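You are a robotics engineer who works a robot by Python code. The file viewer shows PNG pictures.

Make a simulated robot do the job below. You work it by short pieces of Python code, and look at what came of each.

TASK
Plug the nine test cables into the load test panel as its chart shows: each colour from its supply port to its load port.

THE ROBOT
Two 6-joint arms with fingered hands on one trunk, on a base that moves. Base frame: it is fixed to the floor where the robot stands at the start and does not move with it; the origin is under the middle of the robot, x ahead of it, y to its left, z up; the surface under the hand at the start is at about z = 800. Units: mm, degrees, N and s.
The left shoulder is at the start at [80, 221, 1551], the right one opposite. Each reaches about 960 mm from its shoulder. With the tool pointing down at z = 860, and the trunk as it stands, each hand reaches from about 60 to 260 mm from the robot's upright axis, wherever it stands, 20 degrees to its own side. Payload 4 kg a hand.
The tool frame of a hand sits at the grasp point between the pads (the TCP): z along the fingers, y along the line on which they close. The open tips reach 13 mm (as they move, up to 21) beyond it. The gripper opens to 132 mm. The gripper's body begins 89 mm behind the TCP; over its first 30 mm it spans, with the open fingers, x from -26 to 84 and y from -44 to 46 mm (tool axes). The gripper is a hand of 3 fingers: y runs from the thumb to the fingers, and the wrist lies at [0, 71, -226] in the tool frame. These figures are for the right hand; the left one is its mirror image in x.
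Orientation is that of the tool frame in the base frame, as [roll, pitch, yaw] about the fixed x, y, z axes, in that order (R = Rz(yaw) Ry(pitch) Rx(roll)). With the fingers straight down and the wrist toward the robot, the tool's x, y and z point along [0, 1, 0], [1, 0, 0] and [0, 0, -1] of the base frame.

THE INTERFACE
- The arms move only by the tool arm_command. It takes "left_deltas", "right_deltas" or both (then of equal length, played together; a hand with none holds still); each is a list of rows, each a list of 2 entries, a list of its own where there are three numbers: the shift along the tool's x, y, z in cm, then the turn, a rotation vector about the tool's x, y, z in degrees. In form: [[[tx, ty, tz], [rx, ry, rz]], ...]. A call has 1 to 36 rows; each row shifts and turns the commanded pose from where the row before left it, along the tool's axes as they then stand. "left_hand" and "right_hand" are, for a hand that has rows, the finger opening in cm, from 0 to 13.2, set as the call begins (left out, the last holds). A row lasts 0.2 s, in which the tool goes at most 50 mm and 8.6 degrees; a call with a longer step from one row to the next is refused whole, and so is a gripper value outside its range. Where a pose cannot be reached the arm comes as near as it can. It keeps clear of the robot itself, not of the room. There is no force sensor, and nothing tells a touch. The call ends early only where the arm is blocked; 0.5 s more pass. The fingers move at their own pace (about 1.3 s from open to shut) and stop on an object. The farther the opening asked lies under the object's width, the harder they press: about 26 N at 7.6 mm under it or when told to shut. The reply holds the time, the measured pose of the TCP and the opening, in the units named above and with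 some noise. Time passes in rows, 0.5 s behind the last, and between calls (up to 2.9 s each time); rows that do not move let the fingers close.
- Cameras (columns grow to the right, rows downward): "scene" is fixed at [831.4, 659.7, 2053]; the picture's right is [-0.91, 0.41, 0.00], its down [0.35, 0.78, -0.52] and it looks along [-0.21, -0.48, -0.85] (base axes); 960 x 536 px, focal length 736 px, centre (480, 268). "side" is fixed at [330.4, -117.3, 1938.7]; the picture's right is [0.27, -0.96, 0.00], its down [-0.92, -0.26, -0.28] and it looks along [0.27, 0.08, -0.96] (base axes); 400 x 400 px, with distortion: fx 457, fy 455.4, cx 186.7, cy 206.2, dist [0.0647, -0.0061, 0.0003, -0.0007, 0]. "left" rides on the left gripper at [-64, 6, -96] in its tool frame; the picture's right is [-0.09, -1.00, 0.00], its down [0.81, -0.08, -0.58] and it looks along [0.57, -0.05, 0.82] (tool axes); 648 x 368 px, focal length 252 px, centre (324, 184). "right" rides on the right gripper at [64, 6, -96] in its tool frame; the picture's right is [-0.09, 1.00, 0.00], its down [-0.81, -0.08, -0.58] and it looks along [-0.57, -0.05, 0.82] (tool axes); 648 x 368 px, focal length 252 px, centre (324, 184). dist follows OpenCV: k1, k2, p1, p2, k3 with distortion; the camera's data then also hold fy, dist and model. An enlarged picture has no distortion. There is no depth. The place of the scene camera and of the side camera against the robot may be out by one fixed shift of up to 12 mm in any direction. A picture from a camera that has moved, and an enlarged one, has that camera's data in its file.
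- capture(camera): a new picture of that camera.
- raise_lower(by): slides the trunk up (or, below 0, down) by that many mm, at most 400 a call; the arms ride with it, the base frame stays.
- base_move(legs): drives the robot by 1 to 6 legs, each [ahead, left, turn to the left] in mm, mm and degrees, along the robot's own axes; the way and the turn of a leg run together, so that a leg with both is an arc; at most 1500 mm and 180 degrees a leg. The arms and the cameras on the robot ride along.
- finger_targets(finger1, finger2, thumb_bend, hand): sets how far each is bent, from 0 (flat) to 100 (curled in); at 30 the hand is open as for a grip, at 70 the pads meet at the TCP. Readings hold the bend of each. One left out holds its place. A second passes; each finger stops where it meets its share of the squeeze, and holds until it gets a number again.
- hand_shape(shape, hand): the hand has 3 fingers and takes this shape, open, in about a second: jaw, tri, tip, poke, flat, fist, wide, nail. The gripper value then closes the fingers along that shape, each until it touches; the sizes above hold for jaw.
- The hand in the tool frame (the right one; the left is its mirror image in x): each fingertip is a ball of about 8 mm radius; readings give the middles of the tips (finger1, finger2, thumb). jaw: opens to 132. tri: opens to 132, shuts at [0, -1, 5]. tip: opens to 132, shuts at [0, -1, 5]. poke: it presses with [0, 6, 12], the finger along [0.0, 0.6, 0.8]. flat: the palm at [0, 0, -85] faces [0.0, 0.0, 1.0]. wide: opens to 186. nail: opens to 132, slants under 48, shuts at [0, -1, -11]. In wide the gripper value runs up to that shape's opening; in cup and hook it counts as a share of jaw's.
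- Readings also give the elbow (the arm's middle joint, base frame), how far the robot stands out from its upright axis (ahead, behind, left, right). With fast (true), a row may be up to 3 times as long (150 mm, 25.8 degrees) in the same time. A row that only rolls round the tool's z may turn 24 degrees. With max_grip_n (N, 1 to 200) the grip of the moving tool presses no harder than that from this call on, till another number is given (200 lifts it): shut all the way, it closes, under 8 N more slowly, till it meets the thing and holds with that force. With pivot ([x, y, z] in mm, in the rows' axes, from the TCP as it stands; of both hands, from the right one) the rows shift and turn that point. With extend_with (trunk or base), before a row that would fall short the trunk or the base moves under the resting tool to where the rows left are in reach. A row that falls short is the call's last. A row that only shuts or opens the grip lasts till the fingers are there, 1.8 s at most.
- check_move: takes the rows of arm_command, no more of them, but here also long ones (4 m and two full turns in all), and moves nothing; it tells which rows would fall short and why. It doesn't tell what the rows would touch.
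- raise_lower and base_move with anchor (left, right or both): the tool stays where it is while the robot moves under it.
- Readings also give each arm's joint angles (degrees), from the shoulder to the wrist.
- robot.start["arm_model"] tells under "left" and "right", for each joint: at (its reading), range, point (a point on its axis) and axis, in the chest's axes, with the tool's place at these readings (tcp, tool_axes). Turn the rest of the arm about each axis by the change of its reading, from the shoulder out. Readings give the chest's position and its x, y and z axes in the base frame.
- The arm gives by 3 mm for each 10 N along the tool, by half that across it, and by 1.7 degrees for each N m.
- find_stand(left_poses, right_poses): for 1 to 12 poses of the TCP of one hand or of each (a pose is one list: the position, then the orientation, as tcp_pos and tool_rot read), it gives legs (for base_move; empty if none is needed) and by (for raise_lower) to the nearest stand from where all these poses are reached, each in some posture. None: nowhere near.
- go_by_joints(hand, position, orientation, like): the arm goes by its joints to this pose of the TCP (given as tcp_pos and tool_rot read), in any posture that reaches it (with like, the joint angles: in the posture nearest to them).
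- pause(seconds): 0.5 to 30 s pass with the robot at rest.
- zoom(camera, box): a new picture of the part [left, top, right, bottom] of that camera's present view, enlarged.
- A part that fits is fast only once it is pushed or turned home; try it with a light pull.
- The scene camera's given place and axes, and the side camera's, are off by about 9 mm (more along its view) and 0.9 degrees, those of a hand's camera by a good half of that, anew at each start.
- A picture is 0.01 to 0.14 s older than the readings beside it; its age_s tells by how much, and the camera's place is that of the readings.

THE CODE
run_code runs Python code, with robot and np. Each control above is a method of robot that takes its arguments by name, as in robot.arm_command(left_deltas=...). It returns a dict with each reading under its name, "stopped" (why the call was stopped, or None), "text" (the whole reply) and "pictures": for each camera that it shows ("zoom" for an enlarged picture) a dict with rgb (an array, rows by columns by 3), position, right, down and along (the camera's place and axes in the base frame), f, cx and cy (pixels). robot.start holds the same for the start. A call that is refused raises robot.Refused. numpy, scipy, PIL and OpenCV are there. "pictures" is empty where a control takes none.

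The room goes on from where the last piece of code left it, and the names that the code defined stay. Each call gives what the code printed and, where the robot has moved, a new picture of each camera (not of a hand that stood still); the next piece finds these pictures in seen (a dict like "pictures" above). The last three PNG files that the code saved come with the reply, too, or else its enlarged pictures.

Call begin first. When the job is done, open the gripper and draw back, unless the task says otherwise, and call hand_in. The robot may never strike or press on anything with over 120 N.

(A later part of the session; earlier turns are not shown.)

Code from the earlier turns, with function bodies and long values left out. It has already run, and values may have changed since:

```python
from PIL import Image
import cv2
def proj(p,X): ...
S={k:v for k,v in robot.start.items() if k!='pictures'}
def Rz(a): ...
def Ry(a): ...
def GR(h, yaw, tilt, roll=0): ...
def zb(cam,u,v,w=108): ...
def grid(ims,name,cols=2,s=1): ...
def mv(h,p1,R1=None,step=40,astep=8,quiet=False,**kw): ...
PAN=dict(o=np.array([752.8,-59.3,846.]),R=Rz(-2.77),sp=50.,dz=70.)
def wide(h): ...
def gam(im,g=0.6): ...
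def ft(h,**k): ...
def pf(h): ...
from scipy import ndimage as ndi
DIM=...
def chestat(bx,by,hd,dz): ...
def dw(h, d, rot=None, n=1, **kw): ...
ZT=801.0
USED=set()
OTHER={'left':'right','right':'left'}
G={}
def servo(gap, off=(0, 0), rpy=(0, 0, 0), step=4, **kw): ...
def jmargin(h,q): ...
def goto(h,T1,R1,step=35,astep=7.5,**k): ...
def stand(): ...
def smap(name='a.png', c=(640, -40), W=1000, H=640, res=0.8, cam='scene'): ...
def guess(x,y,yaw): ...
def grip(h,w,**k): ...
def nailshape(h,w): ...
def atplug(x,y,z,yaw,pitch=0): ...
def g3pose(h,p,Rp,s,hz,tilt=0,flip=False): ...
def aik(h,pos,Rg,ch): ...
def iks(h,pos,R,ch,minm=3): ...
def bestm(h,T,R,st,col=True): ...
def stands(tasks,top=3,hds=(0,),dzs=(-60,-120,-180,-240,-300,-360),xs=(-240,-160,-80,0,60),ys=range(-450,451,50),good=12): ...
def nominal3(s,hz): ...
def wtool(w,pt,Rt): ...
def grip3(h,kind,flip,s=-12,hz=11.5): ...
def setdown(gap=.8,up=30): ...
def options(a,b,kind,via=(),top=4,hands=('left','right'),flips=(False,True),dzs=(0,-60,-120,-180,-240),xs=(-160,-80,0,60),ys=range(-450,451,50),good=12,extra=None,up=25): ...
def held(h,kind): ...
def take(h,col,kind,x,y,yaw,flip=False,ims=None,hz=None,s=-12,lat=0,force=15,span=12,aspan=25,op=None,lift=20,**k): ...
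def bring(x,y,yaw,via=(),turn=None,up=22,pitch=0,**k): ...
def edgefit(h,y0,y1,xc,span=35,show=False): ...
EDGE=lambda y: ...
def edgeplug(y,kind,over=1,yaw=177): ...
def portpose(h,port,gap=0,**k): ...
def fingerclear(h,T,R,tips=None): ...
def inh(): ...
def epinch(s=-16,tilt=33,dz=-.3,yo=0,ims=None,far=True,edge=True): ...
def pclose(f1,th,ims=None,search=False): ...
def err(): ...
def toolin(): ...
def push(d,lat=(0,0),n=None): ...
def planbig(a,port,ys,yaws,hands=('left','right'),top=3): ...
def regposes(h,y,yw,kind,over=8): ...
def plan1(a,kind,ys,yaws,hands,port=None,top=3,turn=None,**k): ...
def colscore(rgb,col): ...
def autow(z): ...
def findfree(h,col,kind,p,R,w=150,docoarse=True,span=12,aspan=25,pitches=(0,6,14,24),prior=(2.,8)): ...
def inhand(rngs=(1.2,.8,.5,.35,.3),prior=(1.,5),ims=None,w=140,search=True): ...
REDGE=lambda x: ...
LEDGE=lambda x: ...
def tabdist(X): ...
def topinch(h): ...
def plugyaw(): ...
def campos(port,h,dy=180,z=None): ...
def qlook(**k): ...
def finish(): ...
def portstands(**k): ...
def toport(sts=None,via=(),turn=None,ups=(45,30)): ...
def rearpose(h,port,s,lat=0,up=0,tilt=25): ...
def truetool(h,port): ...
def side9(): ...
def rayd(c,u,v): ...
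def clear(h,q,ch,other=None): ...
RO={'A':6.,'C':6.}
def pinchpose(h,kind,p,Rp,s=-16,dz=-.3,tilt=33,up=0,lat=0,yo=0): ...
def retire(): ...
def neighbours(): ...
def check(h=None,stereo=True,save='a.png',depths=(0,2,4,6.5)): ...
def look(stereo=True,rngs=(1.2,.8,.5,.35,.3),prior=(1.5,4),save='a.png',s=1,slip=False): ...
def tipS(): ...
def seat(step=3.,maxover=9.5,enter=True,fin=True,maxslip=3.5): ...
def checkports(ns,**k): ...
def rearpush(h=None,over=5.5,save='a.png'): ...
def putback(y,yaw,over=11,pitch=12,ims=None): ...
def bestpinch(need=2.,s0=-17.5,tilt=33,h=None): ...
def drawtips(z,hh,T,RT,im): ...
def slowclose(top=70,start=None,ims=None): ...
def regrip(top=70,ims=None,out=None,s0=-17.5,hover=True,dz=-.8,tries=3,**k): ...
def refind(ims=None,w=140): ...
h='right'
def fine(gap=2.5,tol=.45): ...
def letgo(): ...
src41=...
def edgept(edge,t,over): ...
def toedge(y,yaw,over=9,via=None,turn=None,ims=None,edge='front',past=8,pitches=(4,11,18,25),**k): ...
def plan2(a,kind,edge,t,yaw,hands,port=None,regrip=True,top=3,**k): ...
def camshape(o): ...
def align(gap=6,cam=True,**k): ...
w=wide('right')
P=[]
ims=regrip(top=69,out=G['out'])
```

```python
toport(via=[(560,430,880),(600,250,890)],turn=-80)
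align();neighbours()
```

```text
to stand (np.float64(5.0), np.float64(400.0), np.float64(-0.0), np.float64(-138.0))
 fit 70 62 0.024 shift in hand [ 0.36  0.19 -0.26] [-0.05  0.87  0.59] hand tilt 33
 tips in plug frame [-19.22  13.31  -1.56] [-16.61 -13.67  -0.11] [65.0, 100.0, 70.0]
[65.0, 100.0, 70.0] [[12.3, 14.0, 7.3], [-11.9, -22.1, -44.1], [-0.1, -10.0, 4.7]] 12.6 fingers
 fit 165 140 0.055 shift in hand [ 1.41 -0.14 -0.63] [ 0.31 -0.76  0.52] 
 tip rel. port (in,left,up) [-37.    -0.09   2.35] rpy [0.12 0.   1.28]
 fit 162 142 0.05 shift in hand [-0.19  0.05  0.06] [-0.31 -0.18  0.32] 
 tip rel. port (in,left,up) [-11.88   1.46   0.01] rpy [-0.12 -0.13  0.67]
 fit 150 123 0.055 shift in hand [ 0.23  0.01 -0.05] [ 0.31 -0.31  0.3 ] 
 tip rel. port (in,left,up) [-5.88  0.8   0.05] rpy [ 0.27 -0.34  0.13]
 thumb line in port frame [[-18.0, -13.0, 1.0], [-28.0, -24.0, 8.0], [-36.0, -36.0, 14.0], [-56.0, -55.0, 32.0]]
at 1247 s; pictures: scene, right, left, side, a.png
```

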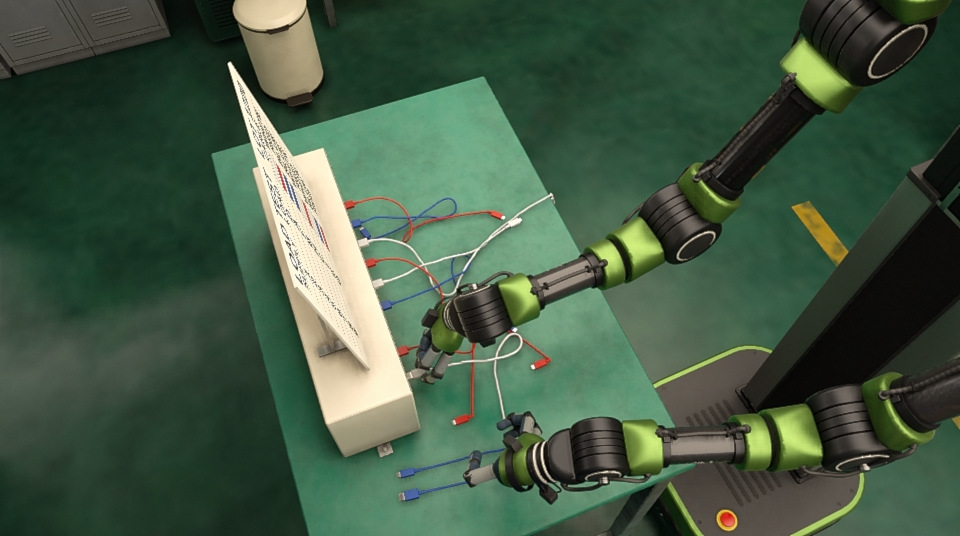

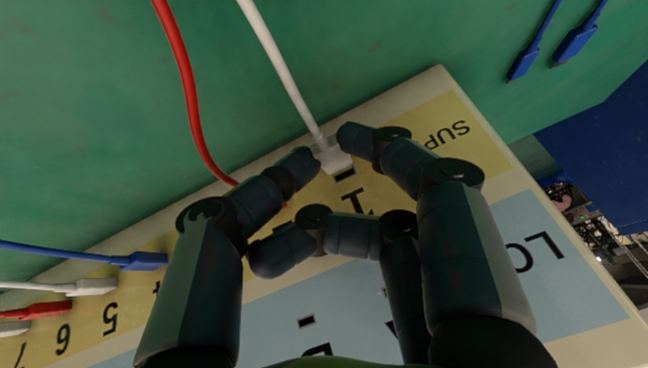

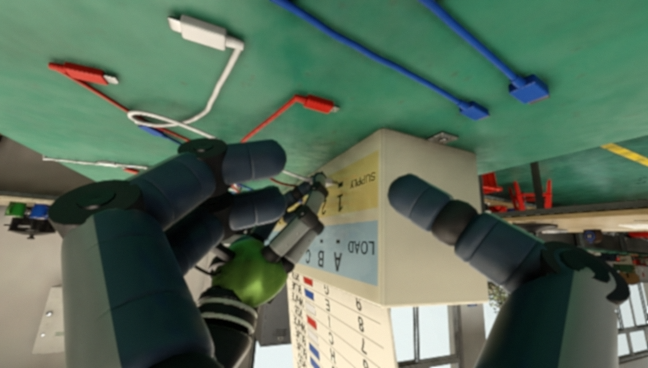

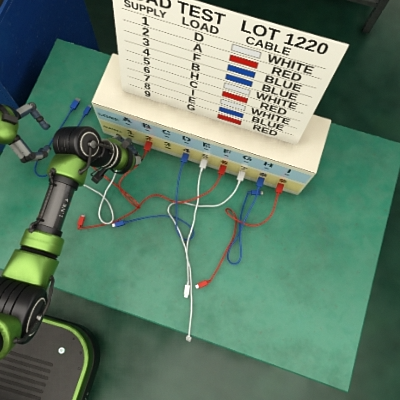

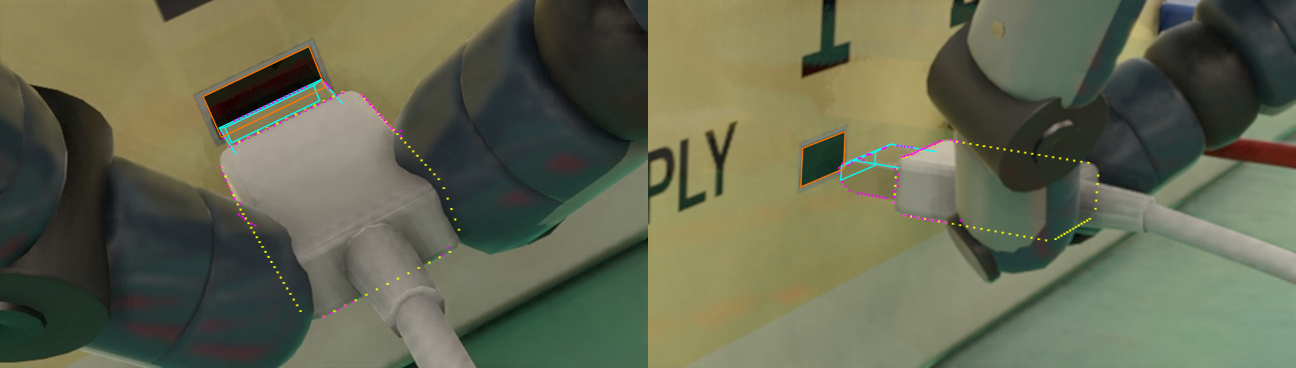

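```python
if fine() and seat(maxslip=4.5): checkports('21')
```

```text
fine [-3.02 -0.44 -0.69] [ 0.08 -0.28 -0.09]
 fine [-2.84 -0.37  0.18] [-0.05  0.12 -0.04]
 mouth [ 0.82 -0.06  0.17] [0.09 0.1  0.02]
 cum 3.0 over 1.1 tip [2.28 0.03 0.17] rpy [-0.41 -0.62 -0.6 ] inl 83 pinch s -18.6
 cum 6.0 over 2.6 tip [3.01 0.32 0.34] rpy [-1.96 -0.4   0.69] inl 58 pinch s -17.8
 cum 9.0 over 4.0 tip [3.8  0.19 0.45] rpy [ 0.42 -0.23  0.71] inl 58 pinch s -17.1
 cum 12.0 over 3.9 tip [ 7.51  0.25 -0.  ] rpy [ 1.33 -0.93  2.16] inl 70 pinch s -17.8
 cum 15.0 over 5.3 tip [8.5  0.84 0.39] rpy [ 2.41 -1.99  3.99] inl 55 pinch s -17.2
 cum 17.0 over 0.7 tip [9.16 0.14 0.32] rpy [-0.1  -1.02  1.3 ] inl 31 pinch s -12.9
stop: look at it; slip 7.9
at 1254 s; pictures: scene, right, side, a.png
```

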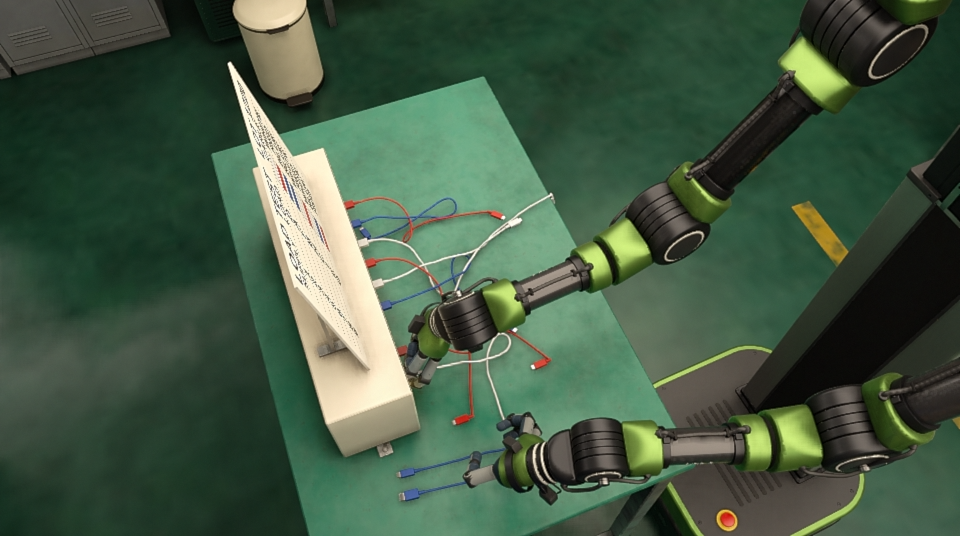

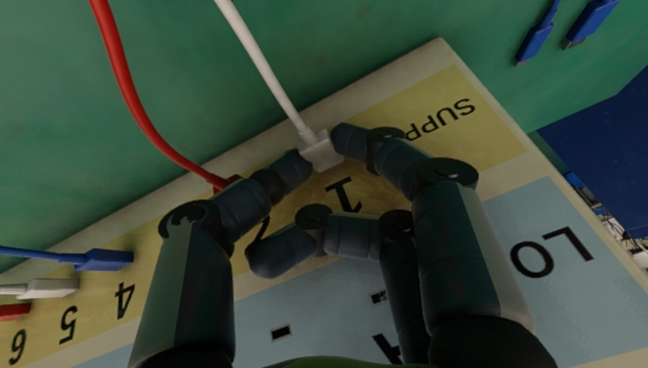

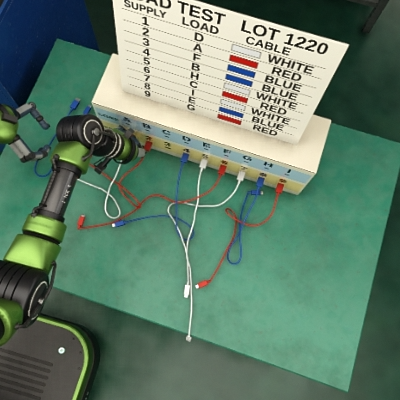

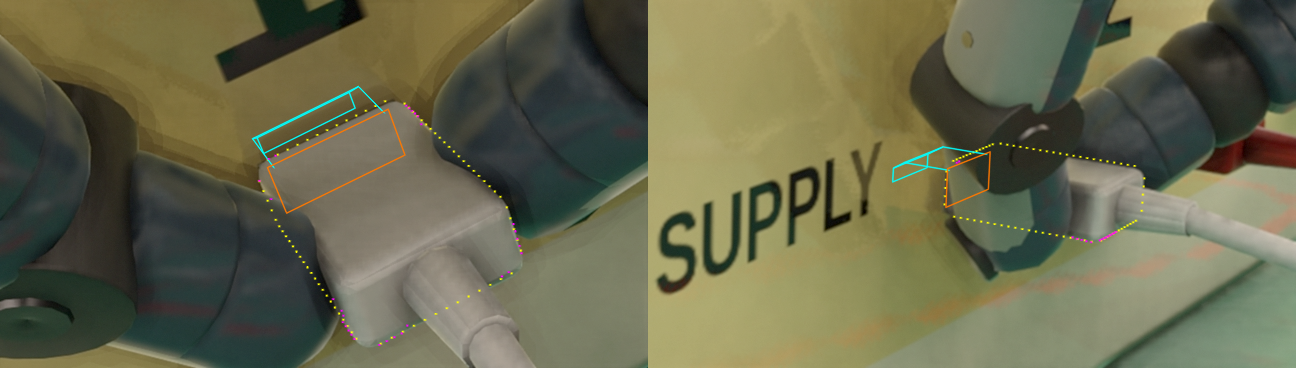

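```python
pf(h);b=S[h+'_bend'];ft(h,finger1=b[0]-2,thumb_bend=b[2]-2);pf(h);dw(h,PAN['R']@[-3,0,14],n=3);dw(h,PAN['R']@[-10,0,10],n=2);ft(h,finger1=62,thumb_bend=62)
USED.add('1');checkports('21')
```

```text
[68.0, 100.0, 66.0] [[11.6, 10.9, 5.2], [-11.9, -22.1, -44.1], [0.1, -13.8, 2.9]] 13.1 fingers
[66.0, 100.0, 63.0] [[12.2, 14.0, 6.9], [-11.9, -22.1, -44.1], [0.1, -17.9, 3.5]] 19.4 fingers
 port 2 free fit 114 96 0.034 tip rel. port (in,left,up) [ 9.57 -0.14  0.35] rpy [ 1.84 -1.46  0.02]
 port 1 free fit 188 178 0.048 tip rel. port (in,left,up) [8.89 0.14 0.4 ] rpy [ 1.39 -1.04  1.96]
at 1258 s; pictures: scene, right, side, a.png
```

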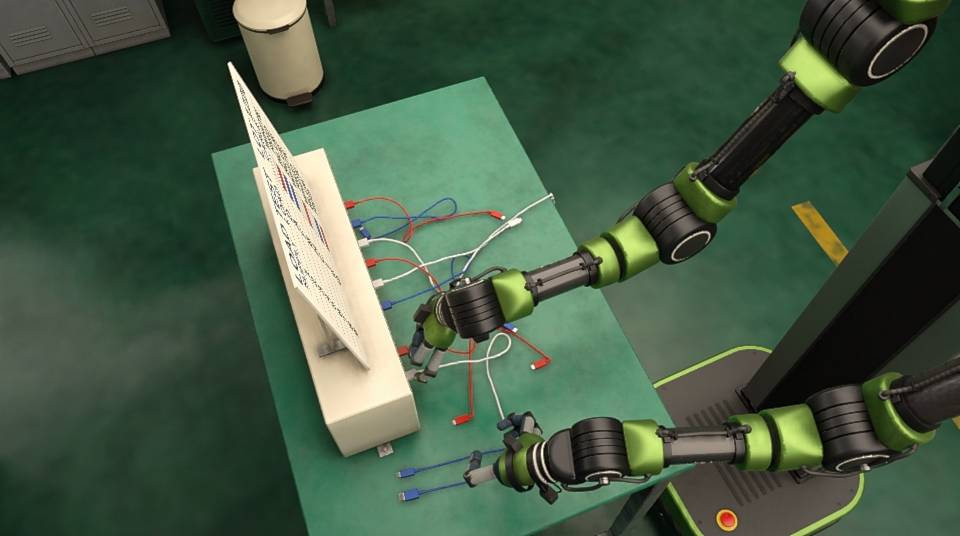

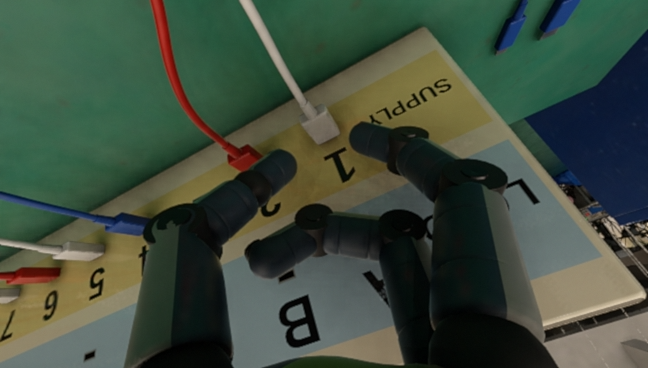

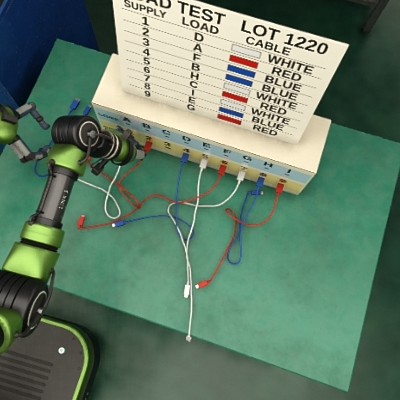

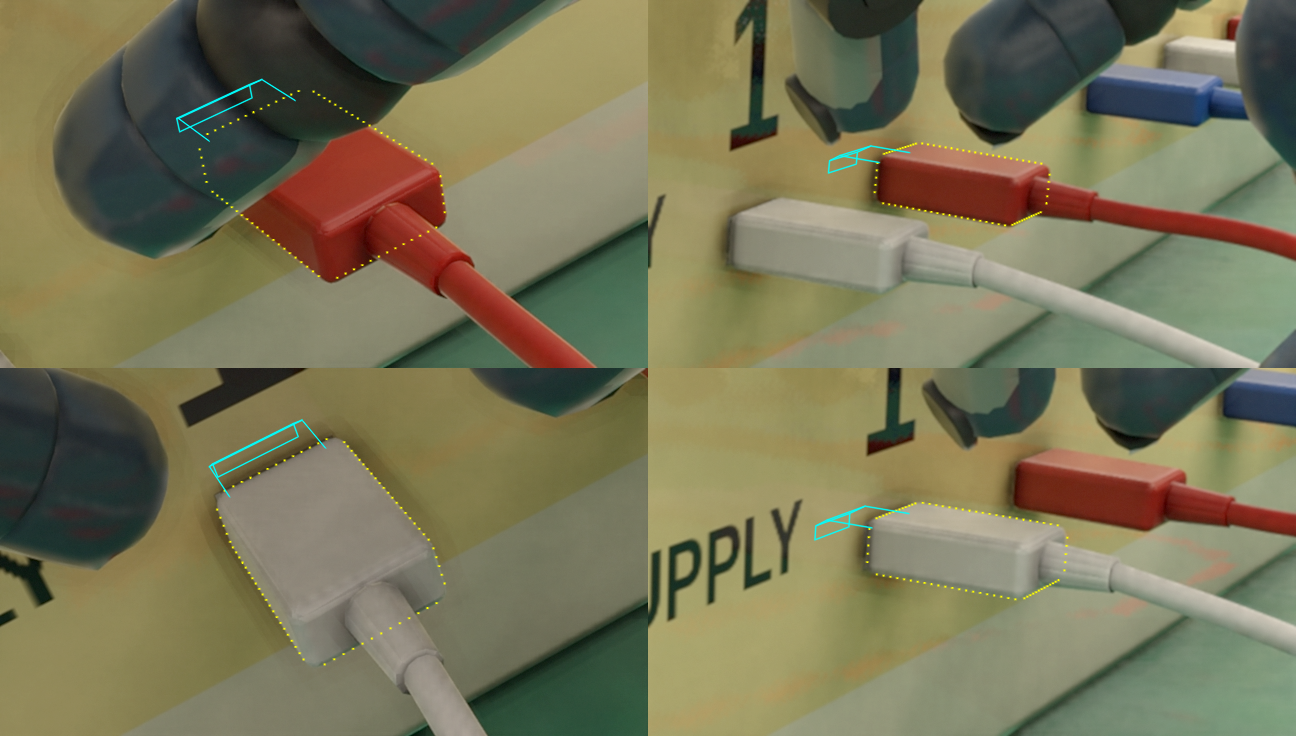

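```python
rearpush()
```

```text
tips [-36.14  -1.24  -0.75]
 tips [-32.88  -0.51  -0.63] over 0.2
 tips [-32.53  -0.59  -0.99] over 2.5
 tips [-30.8   -0.91  -2.09] over 3.4
 tips [-30.96  -0.2   -0.82] over 5.1
 tips [-29.53   0.46  -0.35] over 5.3
 port 1 free fit 170 155 0.037 tip rel. port (in,left,up) [ 9.4  -0.14  0.25] rpy [ 0.64 -0.03  0.19]
at 1271 s; pictures: scene, right, side, a.png
```

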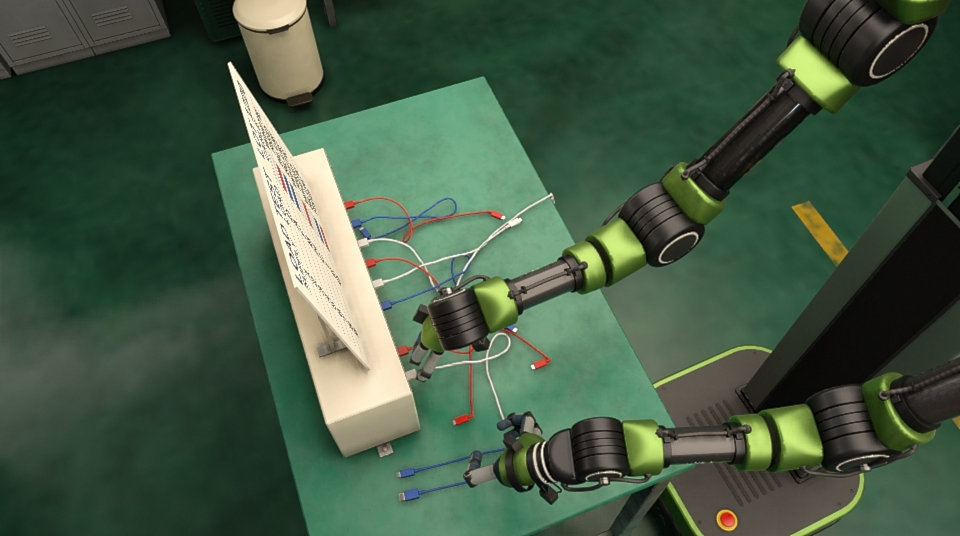

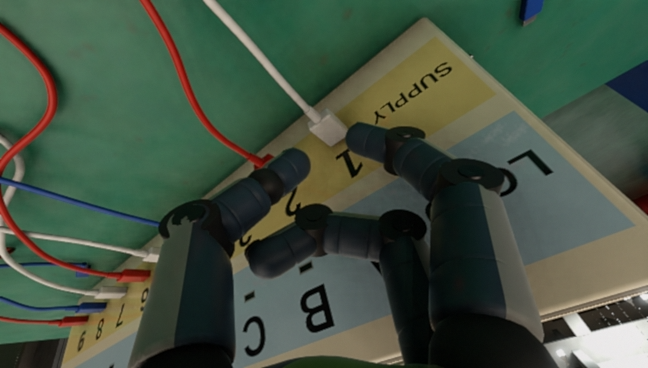

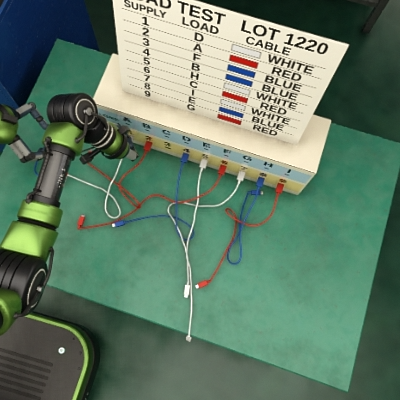

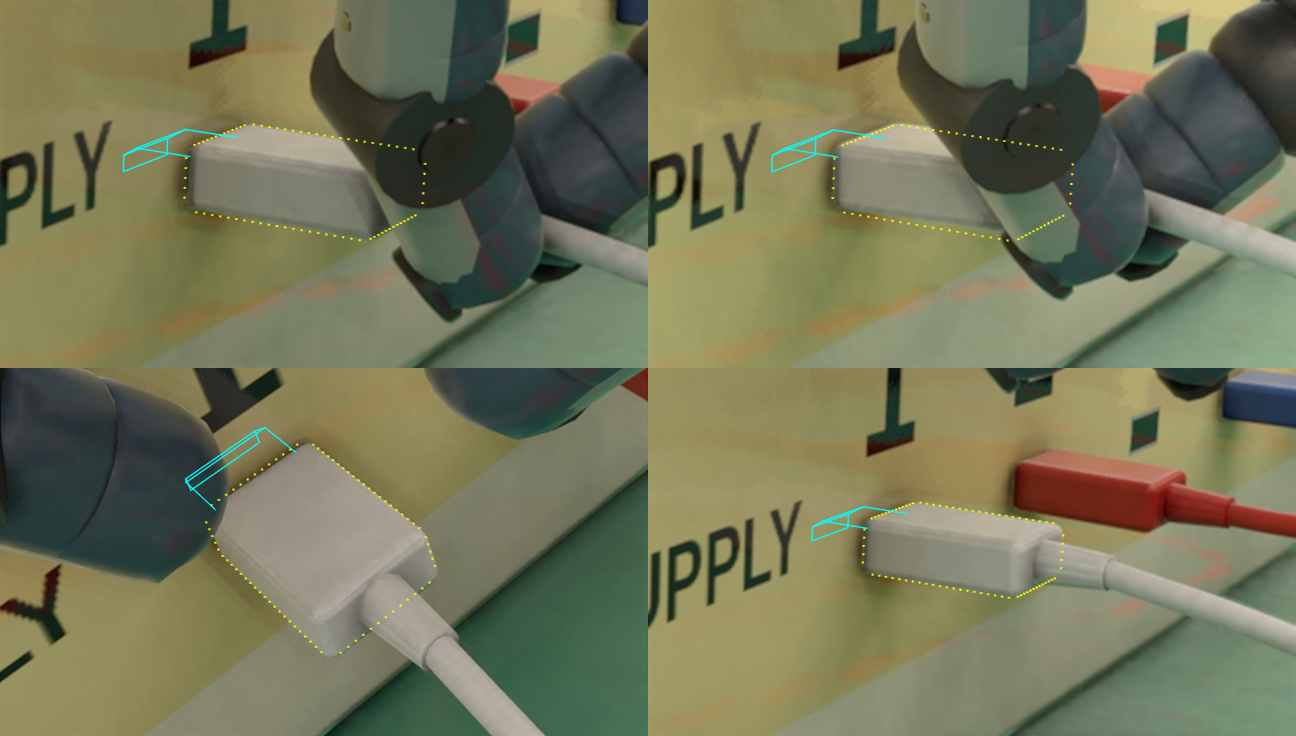

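```python
retire()
p,Rp=guess(827,318,-12)
for hh in('left','right'):
  for fl in(False,True):
    T,R=g3pose(hh,p,Rp,-12,12,0,fl)
    print(hh,fl,stands([(hh,T,R),(hh,T+[0,0,40],R)],hds=(0,-20,-35),xs=(-80,0,60,100,140),ys=range(-100,451,40),dzs=(-120,-180,-240,-300,-360)))
goto('left',np.array([250,700,760.]),GR('left',-60,50)) if 0 else None
Image.fromarray(gam(zb('scene',640,420,300)['rgb'],.5)).save('b.png');smap(c=(600,40),W=900,H=640,res=.7)
```

```text
left False []
left True [((140, 60, -20, -120), 12), ((140, 100, 0, -240), 8), ((100, 60, -20, -180), 9)]
right False []
right True []
at 1281 s; pictures: scene, right, left, side, b.png, a.png
```

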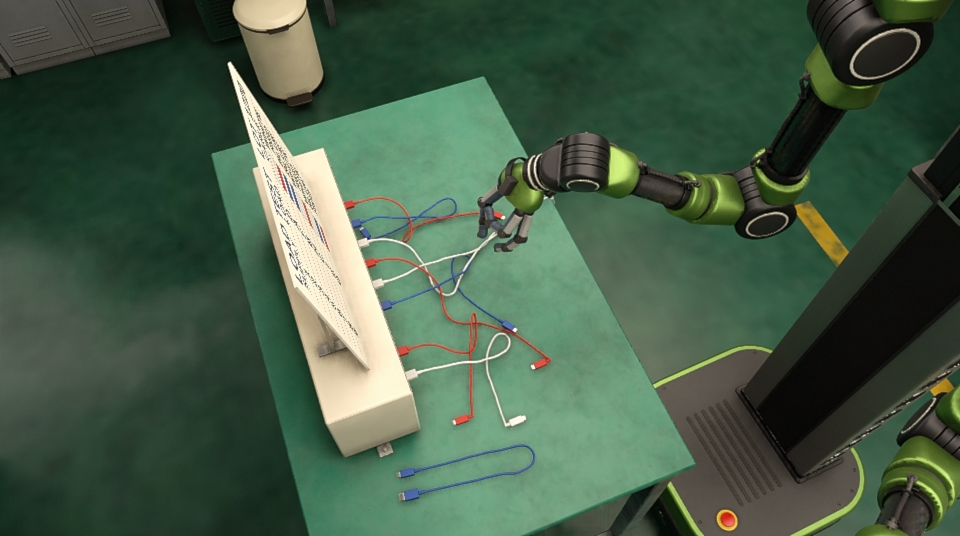

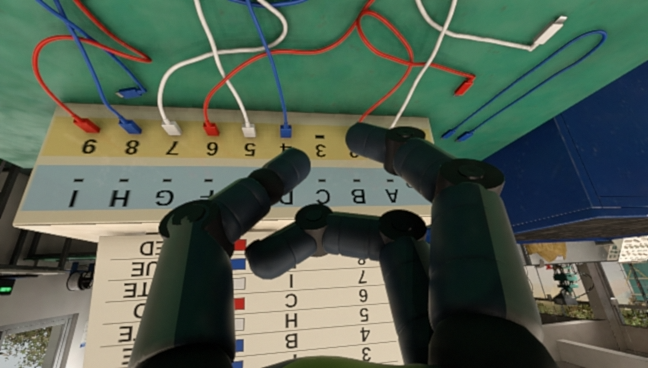

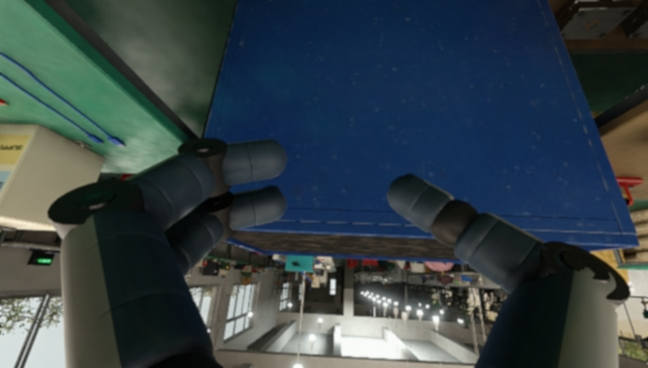

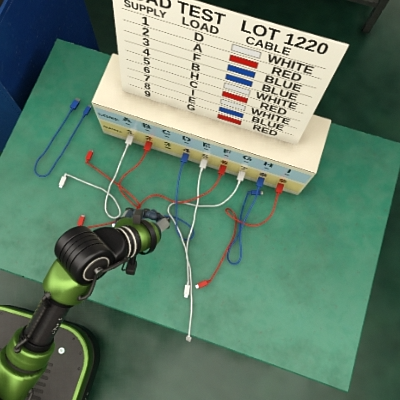

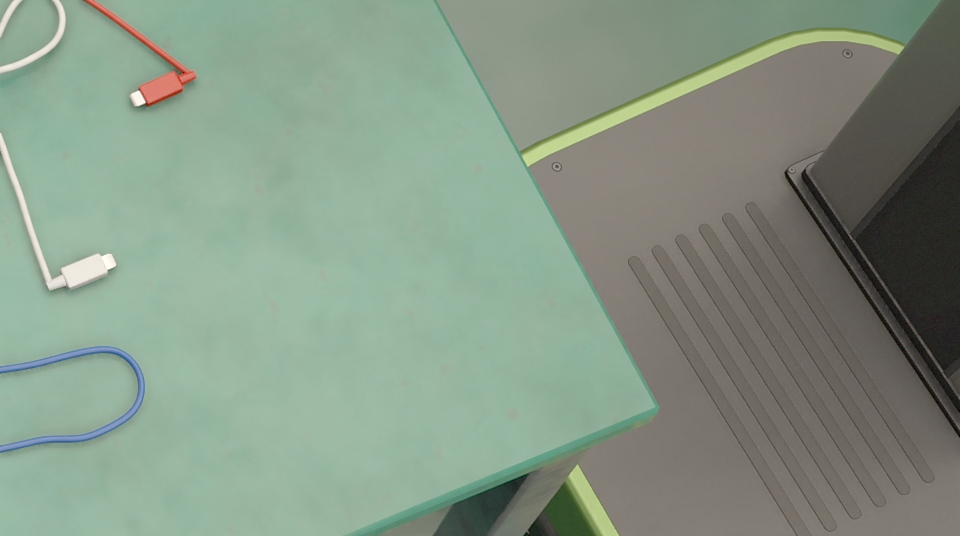

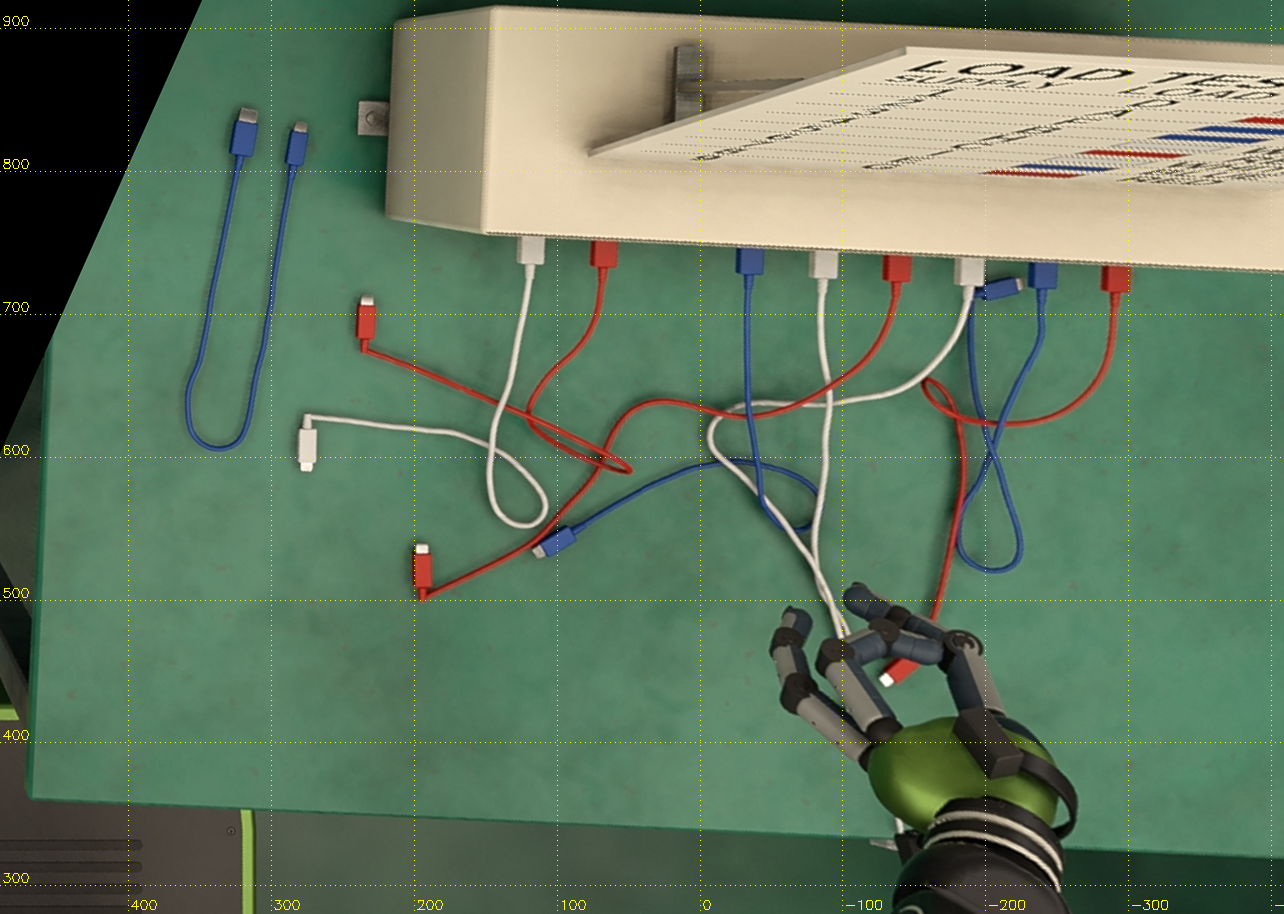

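```python
for T_,yw,tl in(([330,640,760],-50,15),([300,660,780],-60,15),([350,680,800],-60,10),([380,700,820],-65,10)):
    m=bestm('left',np.array(T_,float),GR('left',yw,tl),tuple(stand()));print(T_,m)
    if m>5: break
goto('left',np.array(T_,float),GR('left',yw,tl))
grid([gam(wide('left')['rgb'],.5)[::-1,::-1]],'a.png',1,s=1.8)
```

```text
[330, 640, 760] 19.318170412231268
at 1285 s; pictures: scene, left, side, a.png
```

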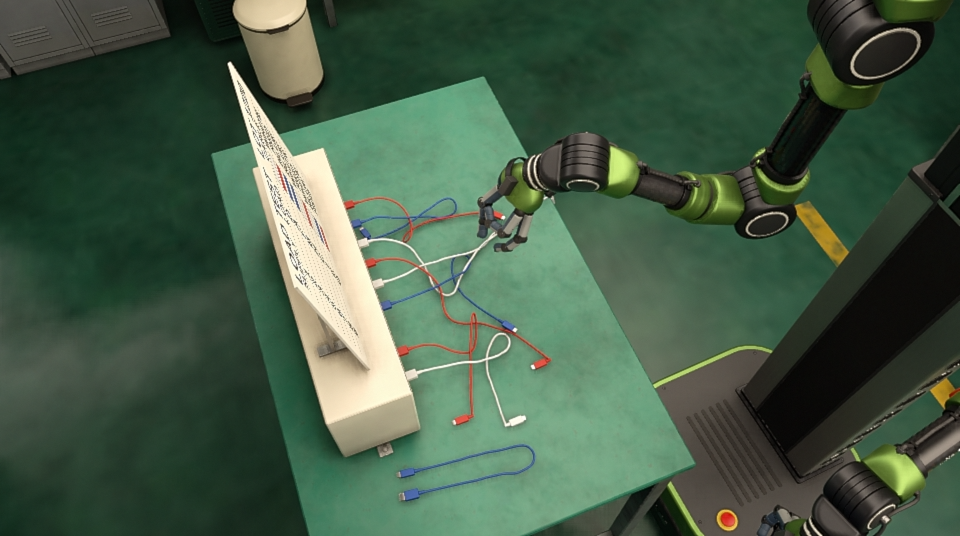

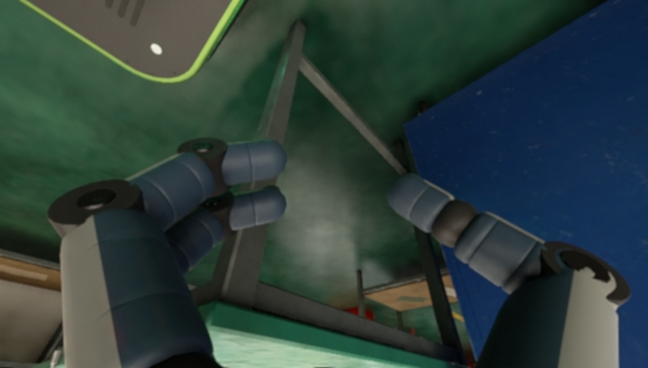

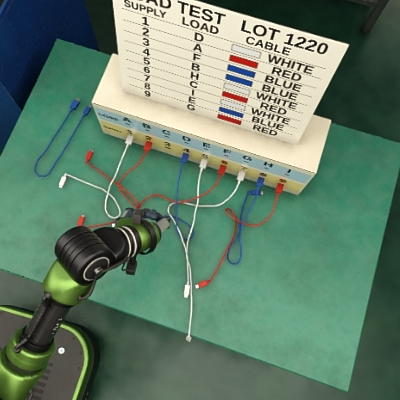

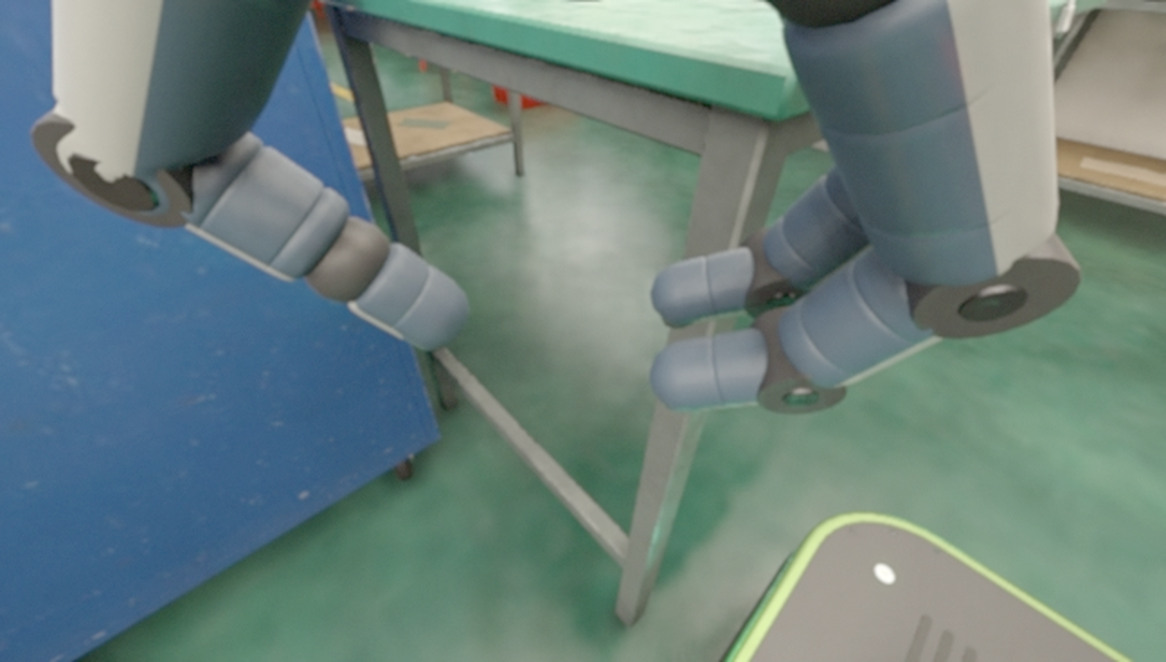

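```python
p,Rp=guess(827,318,-12);T,R=g3pose('left',p,Rp,-12,12,0,True)
for st in((140,85,0,-240),(150,85,0,-240),(150,85,0,-200),(160,80,0,-200),(160,80,0,-240)):
    print(st,[round(bestm('left',T+[0,0,u],R,st),1) for u in(0,38,80)],clear('left',iks('left',T,R,chestat(*st),0)[0],chestat(*st))[:3])
pt,Rt=grip3('left','A',True)
for st in((160,80,0,-220),(0,80,0,-220),(0,200,0,-150),(0,100,0,-100)):
    print(st,[(w,[(round(q[6]),round(jmargin('left',q))) for q in aik('left',*wtool(w,pt,Rt),chestat(*st))]) for w in((839,315,845,-12),(740,390,845,40),(660,480,815,80),(600,400,845,110),(310,370,815,175))])
```

```text
(140, 85, 0, -240) [np.float64(12.9), np.float64(7.6), np.float64(2.6)] (np.float64(-9.5), np.float64(27.392062513244753), np.float64(514.1937295506672))
(150, 85, 0, -240) [np.float64(11.2), np.float64(6.2), np.float64(1.3)] (np.float64(-9.5), np.float64(27.394710723733226), np.float64(504.45314420180716))
(150, 85, 0, -200) [np.float64(16.1), np.float64(11.5), np.float64(5.9)] (np.float64(-9.5), np.float64(27.3907022199582), np.float64(504.4536324786652))
(160, 80, 0, -200) [np.float64(15.5), np.float64(9.8), np.float64(4.4)] (np.float64(-9.5), np.float64(27.392768881655286), np.float64(495.9036623456624))
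(160, 80, 0, -240) [np.float64(9.5), np.float64(4.6), -1] (np.float64(-9.5), np.float64(27.396715924475416), np.float64(495.9032289354416))
(160, 80, 0, -220) [((839, 315, 845, -12), [(79, 7)]), ((740, 390, 845, 40), [(121, 23)]), ((660, 480, 815, 80), [(144, 28)]), ((600, 400, 845, 110), [(-173, -1)]), ((310, 370, 815, 175), [(-95, 5)])]
(0, 80, 0, -220) [((839, 315, 845, -12), []), ((740, 390, 845, 40), [(115, 28)]), ((660, 480, 815, 80), [(148, 24)]), ((600, 400, 845, 110), [(-168, 4)]), ((310, 370, 815, 175), [(-105, 14)])]
(0, 200, 0, -150) [((839, 315, 845, -12), []), ((740, 390, 845, 40), [(118, 18)]), ((660, 480, 815, 80), [(159, 13)]), ((600, 400, 845, 110), [(-150, 22)]), ((310, 370, 815, 175), [(-77, 6)])]
(0, 100, 0, -100) [((839, 315, 845, -12), []), ((740, 390, 845, 40), []), ((660, 480, 815, 80), [(141, 26)]), ((600, 400, 845, 110), [(-162, 10)]), ((310, 370, 815, 175), [(-89, 27)])]
at 1285 s; pictures: none, as the robot has not moved
```

```python
import os, glob, inspect
print(os.getcwd())
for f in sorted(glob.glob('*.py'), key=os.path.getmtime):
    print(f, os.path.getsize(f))
print(S.keys() if isinstance(S,dict) else type(S))
```

```text
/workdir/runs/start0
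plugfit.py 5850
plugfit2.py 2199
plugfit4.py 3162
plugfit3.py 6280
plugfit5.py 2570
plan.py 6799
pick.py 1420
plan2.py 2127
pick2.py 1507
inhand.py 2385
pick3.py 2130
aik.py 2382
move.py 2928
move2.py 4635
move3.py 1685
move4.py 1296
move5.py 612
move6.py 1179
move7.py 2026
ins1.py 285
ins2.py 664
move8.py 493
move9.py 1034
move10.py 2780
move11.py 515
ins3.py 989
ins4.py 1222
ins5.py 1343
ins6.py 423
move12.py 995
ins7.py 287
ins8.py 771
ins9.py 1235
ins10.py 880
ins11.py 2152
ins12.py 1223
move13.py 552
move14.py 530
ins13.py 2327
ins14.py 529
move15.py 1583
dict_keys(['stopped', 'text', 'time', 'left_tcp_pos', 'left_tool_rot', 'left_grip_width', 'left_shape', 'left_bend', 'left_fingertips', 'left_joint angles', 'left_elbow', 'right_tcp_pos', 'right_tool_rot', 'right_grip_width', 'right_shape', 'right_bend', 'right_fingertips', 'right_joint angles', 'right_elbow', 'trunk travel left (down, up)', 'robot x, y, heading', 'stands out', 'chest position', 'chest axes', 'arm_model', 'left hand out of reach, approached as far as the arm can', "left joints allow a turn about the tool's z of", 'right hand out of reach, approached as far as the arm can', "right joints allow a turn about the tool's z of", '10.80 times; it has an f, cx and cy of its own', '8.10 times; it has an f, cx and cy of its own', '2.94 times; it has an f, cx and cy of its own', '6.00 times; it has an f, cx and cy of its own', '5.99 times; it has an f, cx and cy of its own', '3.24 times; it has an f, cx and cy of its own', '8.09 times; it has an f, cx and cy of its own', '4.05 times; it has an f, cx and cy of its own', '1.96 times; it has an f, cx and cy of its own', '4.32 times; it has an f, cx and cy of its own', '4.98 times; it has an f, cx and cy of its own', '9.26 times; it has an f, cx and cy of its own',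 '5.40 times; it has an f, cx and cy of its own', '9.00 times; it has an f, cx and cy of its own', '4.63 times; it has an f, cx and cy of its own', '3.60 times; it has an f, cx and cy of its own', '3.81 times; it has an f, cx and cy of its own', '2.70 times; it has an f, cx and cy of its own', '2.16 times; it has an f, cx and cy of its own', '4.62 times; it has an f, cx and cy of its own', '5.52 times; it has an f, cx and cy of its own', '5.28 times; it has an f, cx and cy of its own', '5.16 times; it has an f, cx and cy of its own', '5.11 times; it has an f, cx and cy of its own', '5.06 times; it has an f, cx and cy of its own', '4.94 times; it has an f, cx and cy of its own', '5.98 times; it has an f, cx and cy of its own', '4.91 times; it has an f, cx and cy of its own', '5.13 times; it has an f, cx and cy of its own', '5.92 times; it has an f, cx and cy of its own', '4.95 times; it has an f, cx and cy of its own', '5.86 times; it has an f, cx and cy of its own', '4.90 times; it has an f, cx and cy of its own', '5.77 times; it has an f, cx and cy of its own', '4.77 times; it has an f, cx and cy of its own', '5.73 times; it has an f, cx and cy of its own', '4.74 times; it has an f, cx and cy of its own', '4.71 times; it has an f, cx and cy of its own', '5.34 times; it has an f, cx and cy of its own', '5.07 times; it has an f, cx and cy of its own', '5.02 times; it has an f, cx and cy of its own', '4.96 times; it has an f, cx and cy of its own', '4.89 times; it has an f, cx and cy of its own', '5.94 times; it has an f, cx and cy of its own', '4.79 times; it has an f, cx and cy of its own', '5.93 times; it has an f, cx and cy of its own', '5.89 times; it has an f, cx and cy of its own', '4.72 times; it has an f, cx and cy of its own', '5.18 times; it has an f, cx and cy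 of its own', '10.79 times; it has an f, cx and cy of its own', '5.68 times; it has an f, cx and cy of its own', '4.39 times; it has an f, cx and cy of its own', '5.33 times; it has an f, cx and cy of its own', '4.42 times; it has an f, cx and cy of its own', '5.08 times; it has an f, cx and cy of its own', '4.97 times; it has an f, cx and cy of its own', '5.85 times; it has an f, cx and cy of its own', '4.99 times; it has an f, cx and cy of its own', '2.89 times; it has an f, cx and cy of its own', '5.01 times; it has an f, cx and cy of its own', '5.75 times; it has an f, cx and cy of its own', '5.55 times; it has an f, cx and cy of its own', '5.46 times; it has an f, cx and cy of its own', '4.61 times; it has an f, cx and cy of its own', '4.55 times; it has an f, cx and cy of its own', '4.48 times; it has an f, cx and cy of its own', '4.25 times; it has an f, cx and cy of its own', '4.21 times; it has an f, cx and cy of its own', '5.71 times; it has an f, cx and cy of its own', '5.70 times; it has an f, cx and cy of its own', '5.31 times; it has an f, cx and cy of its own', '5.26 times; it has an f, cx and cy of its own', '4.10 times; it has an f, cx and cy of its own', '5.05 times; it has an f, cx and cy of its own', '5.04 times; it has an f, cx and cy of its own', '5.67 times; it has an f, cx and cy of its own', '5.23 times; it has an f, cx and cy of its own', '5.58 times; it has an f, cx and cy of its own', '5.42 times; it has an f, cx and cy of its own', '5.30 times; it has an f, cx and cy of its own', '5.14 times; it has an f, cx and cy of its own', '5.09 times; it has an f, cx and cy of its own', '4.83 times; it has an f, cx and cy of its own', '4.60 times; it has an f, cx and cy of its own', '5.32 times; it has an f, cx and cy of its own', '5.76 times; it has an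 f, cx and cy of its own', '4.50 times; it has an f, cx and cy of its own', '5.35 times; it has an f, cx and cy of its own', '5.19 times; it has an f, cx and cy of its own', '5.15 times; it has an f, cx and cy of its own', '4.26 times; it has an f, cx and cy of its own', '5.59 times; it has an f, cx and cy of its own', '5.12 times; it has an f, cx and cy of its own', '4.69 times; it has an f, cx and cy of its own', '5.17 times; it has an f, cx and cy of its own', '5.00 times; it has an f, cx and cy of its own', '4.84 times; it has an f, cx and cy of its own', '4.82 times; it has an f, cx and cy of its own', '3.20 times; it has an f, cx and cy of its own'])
at 1285 s; pictures: none, as the robot has not moved
```

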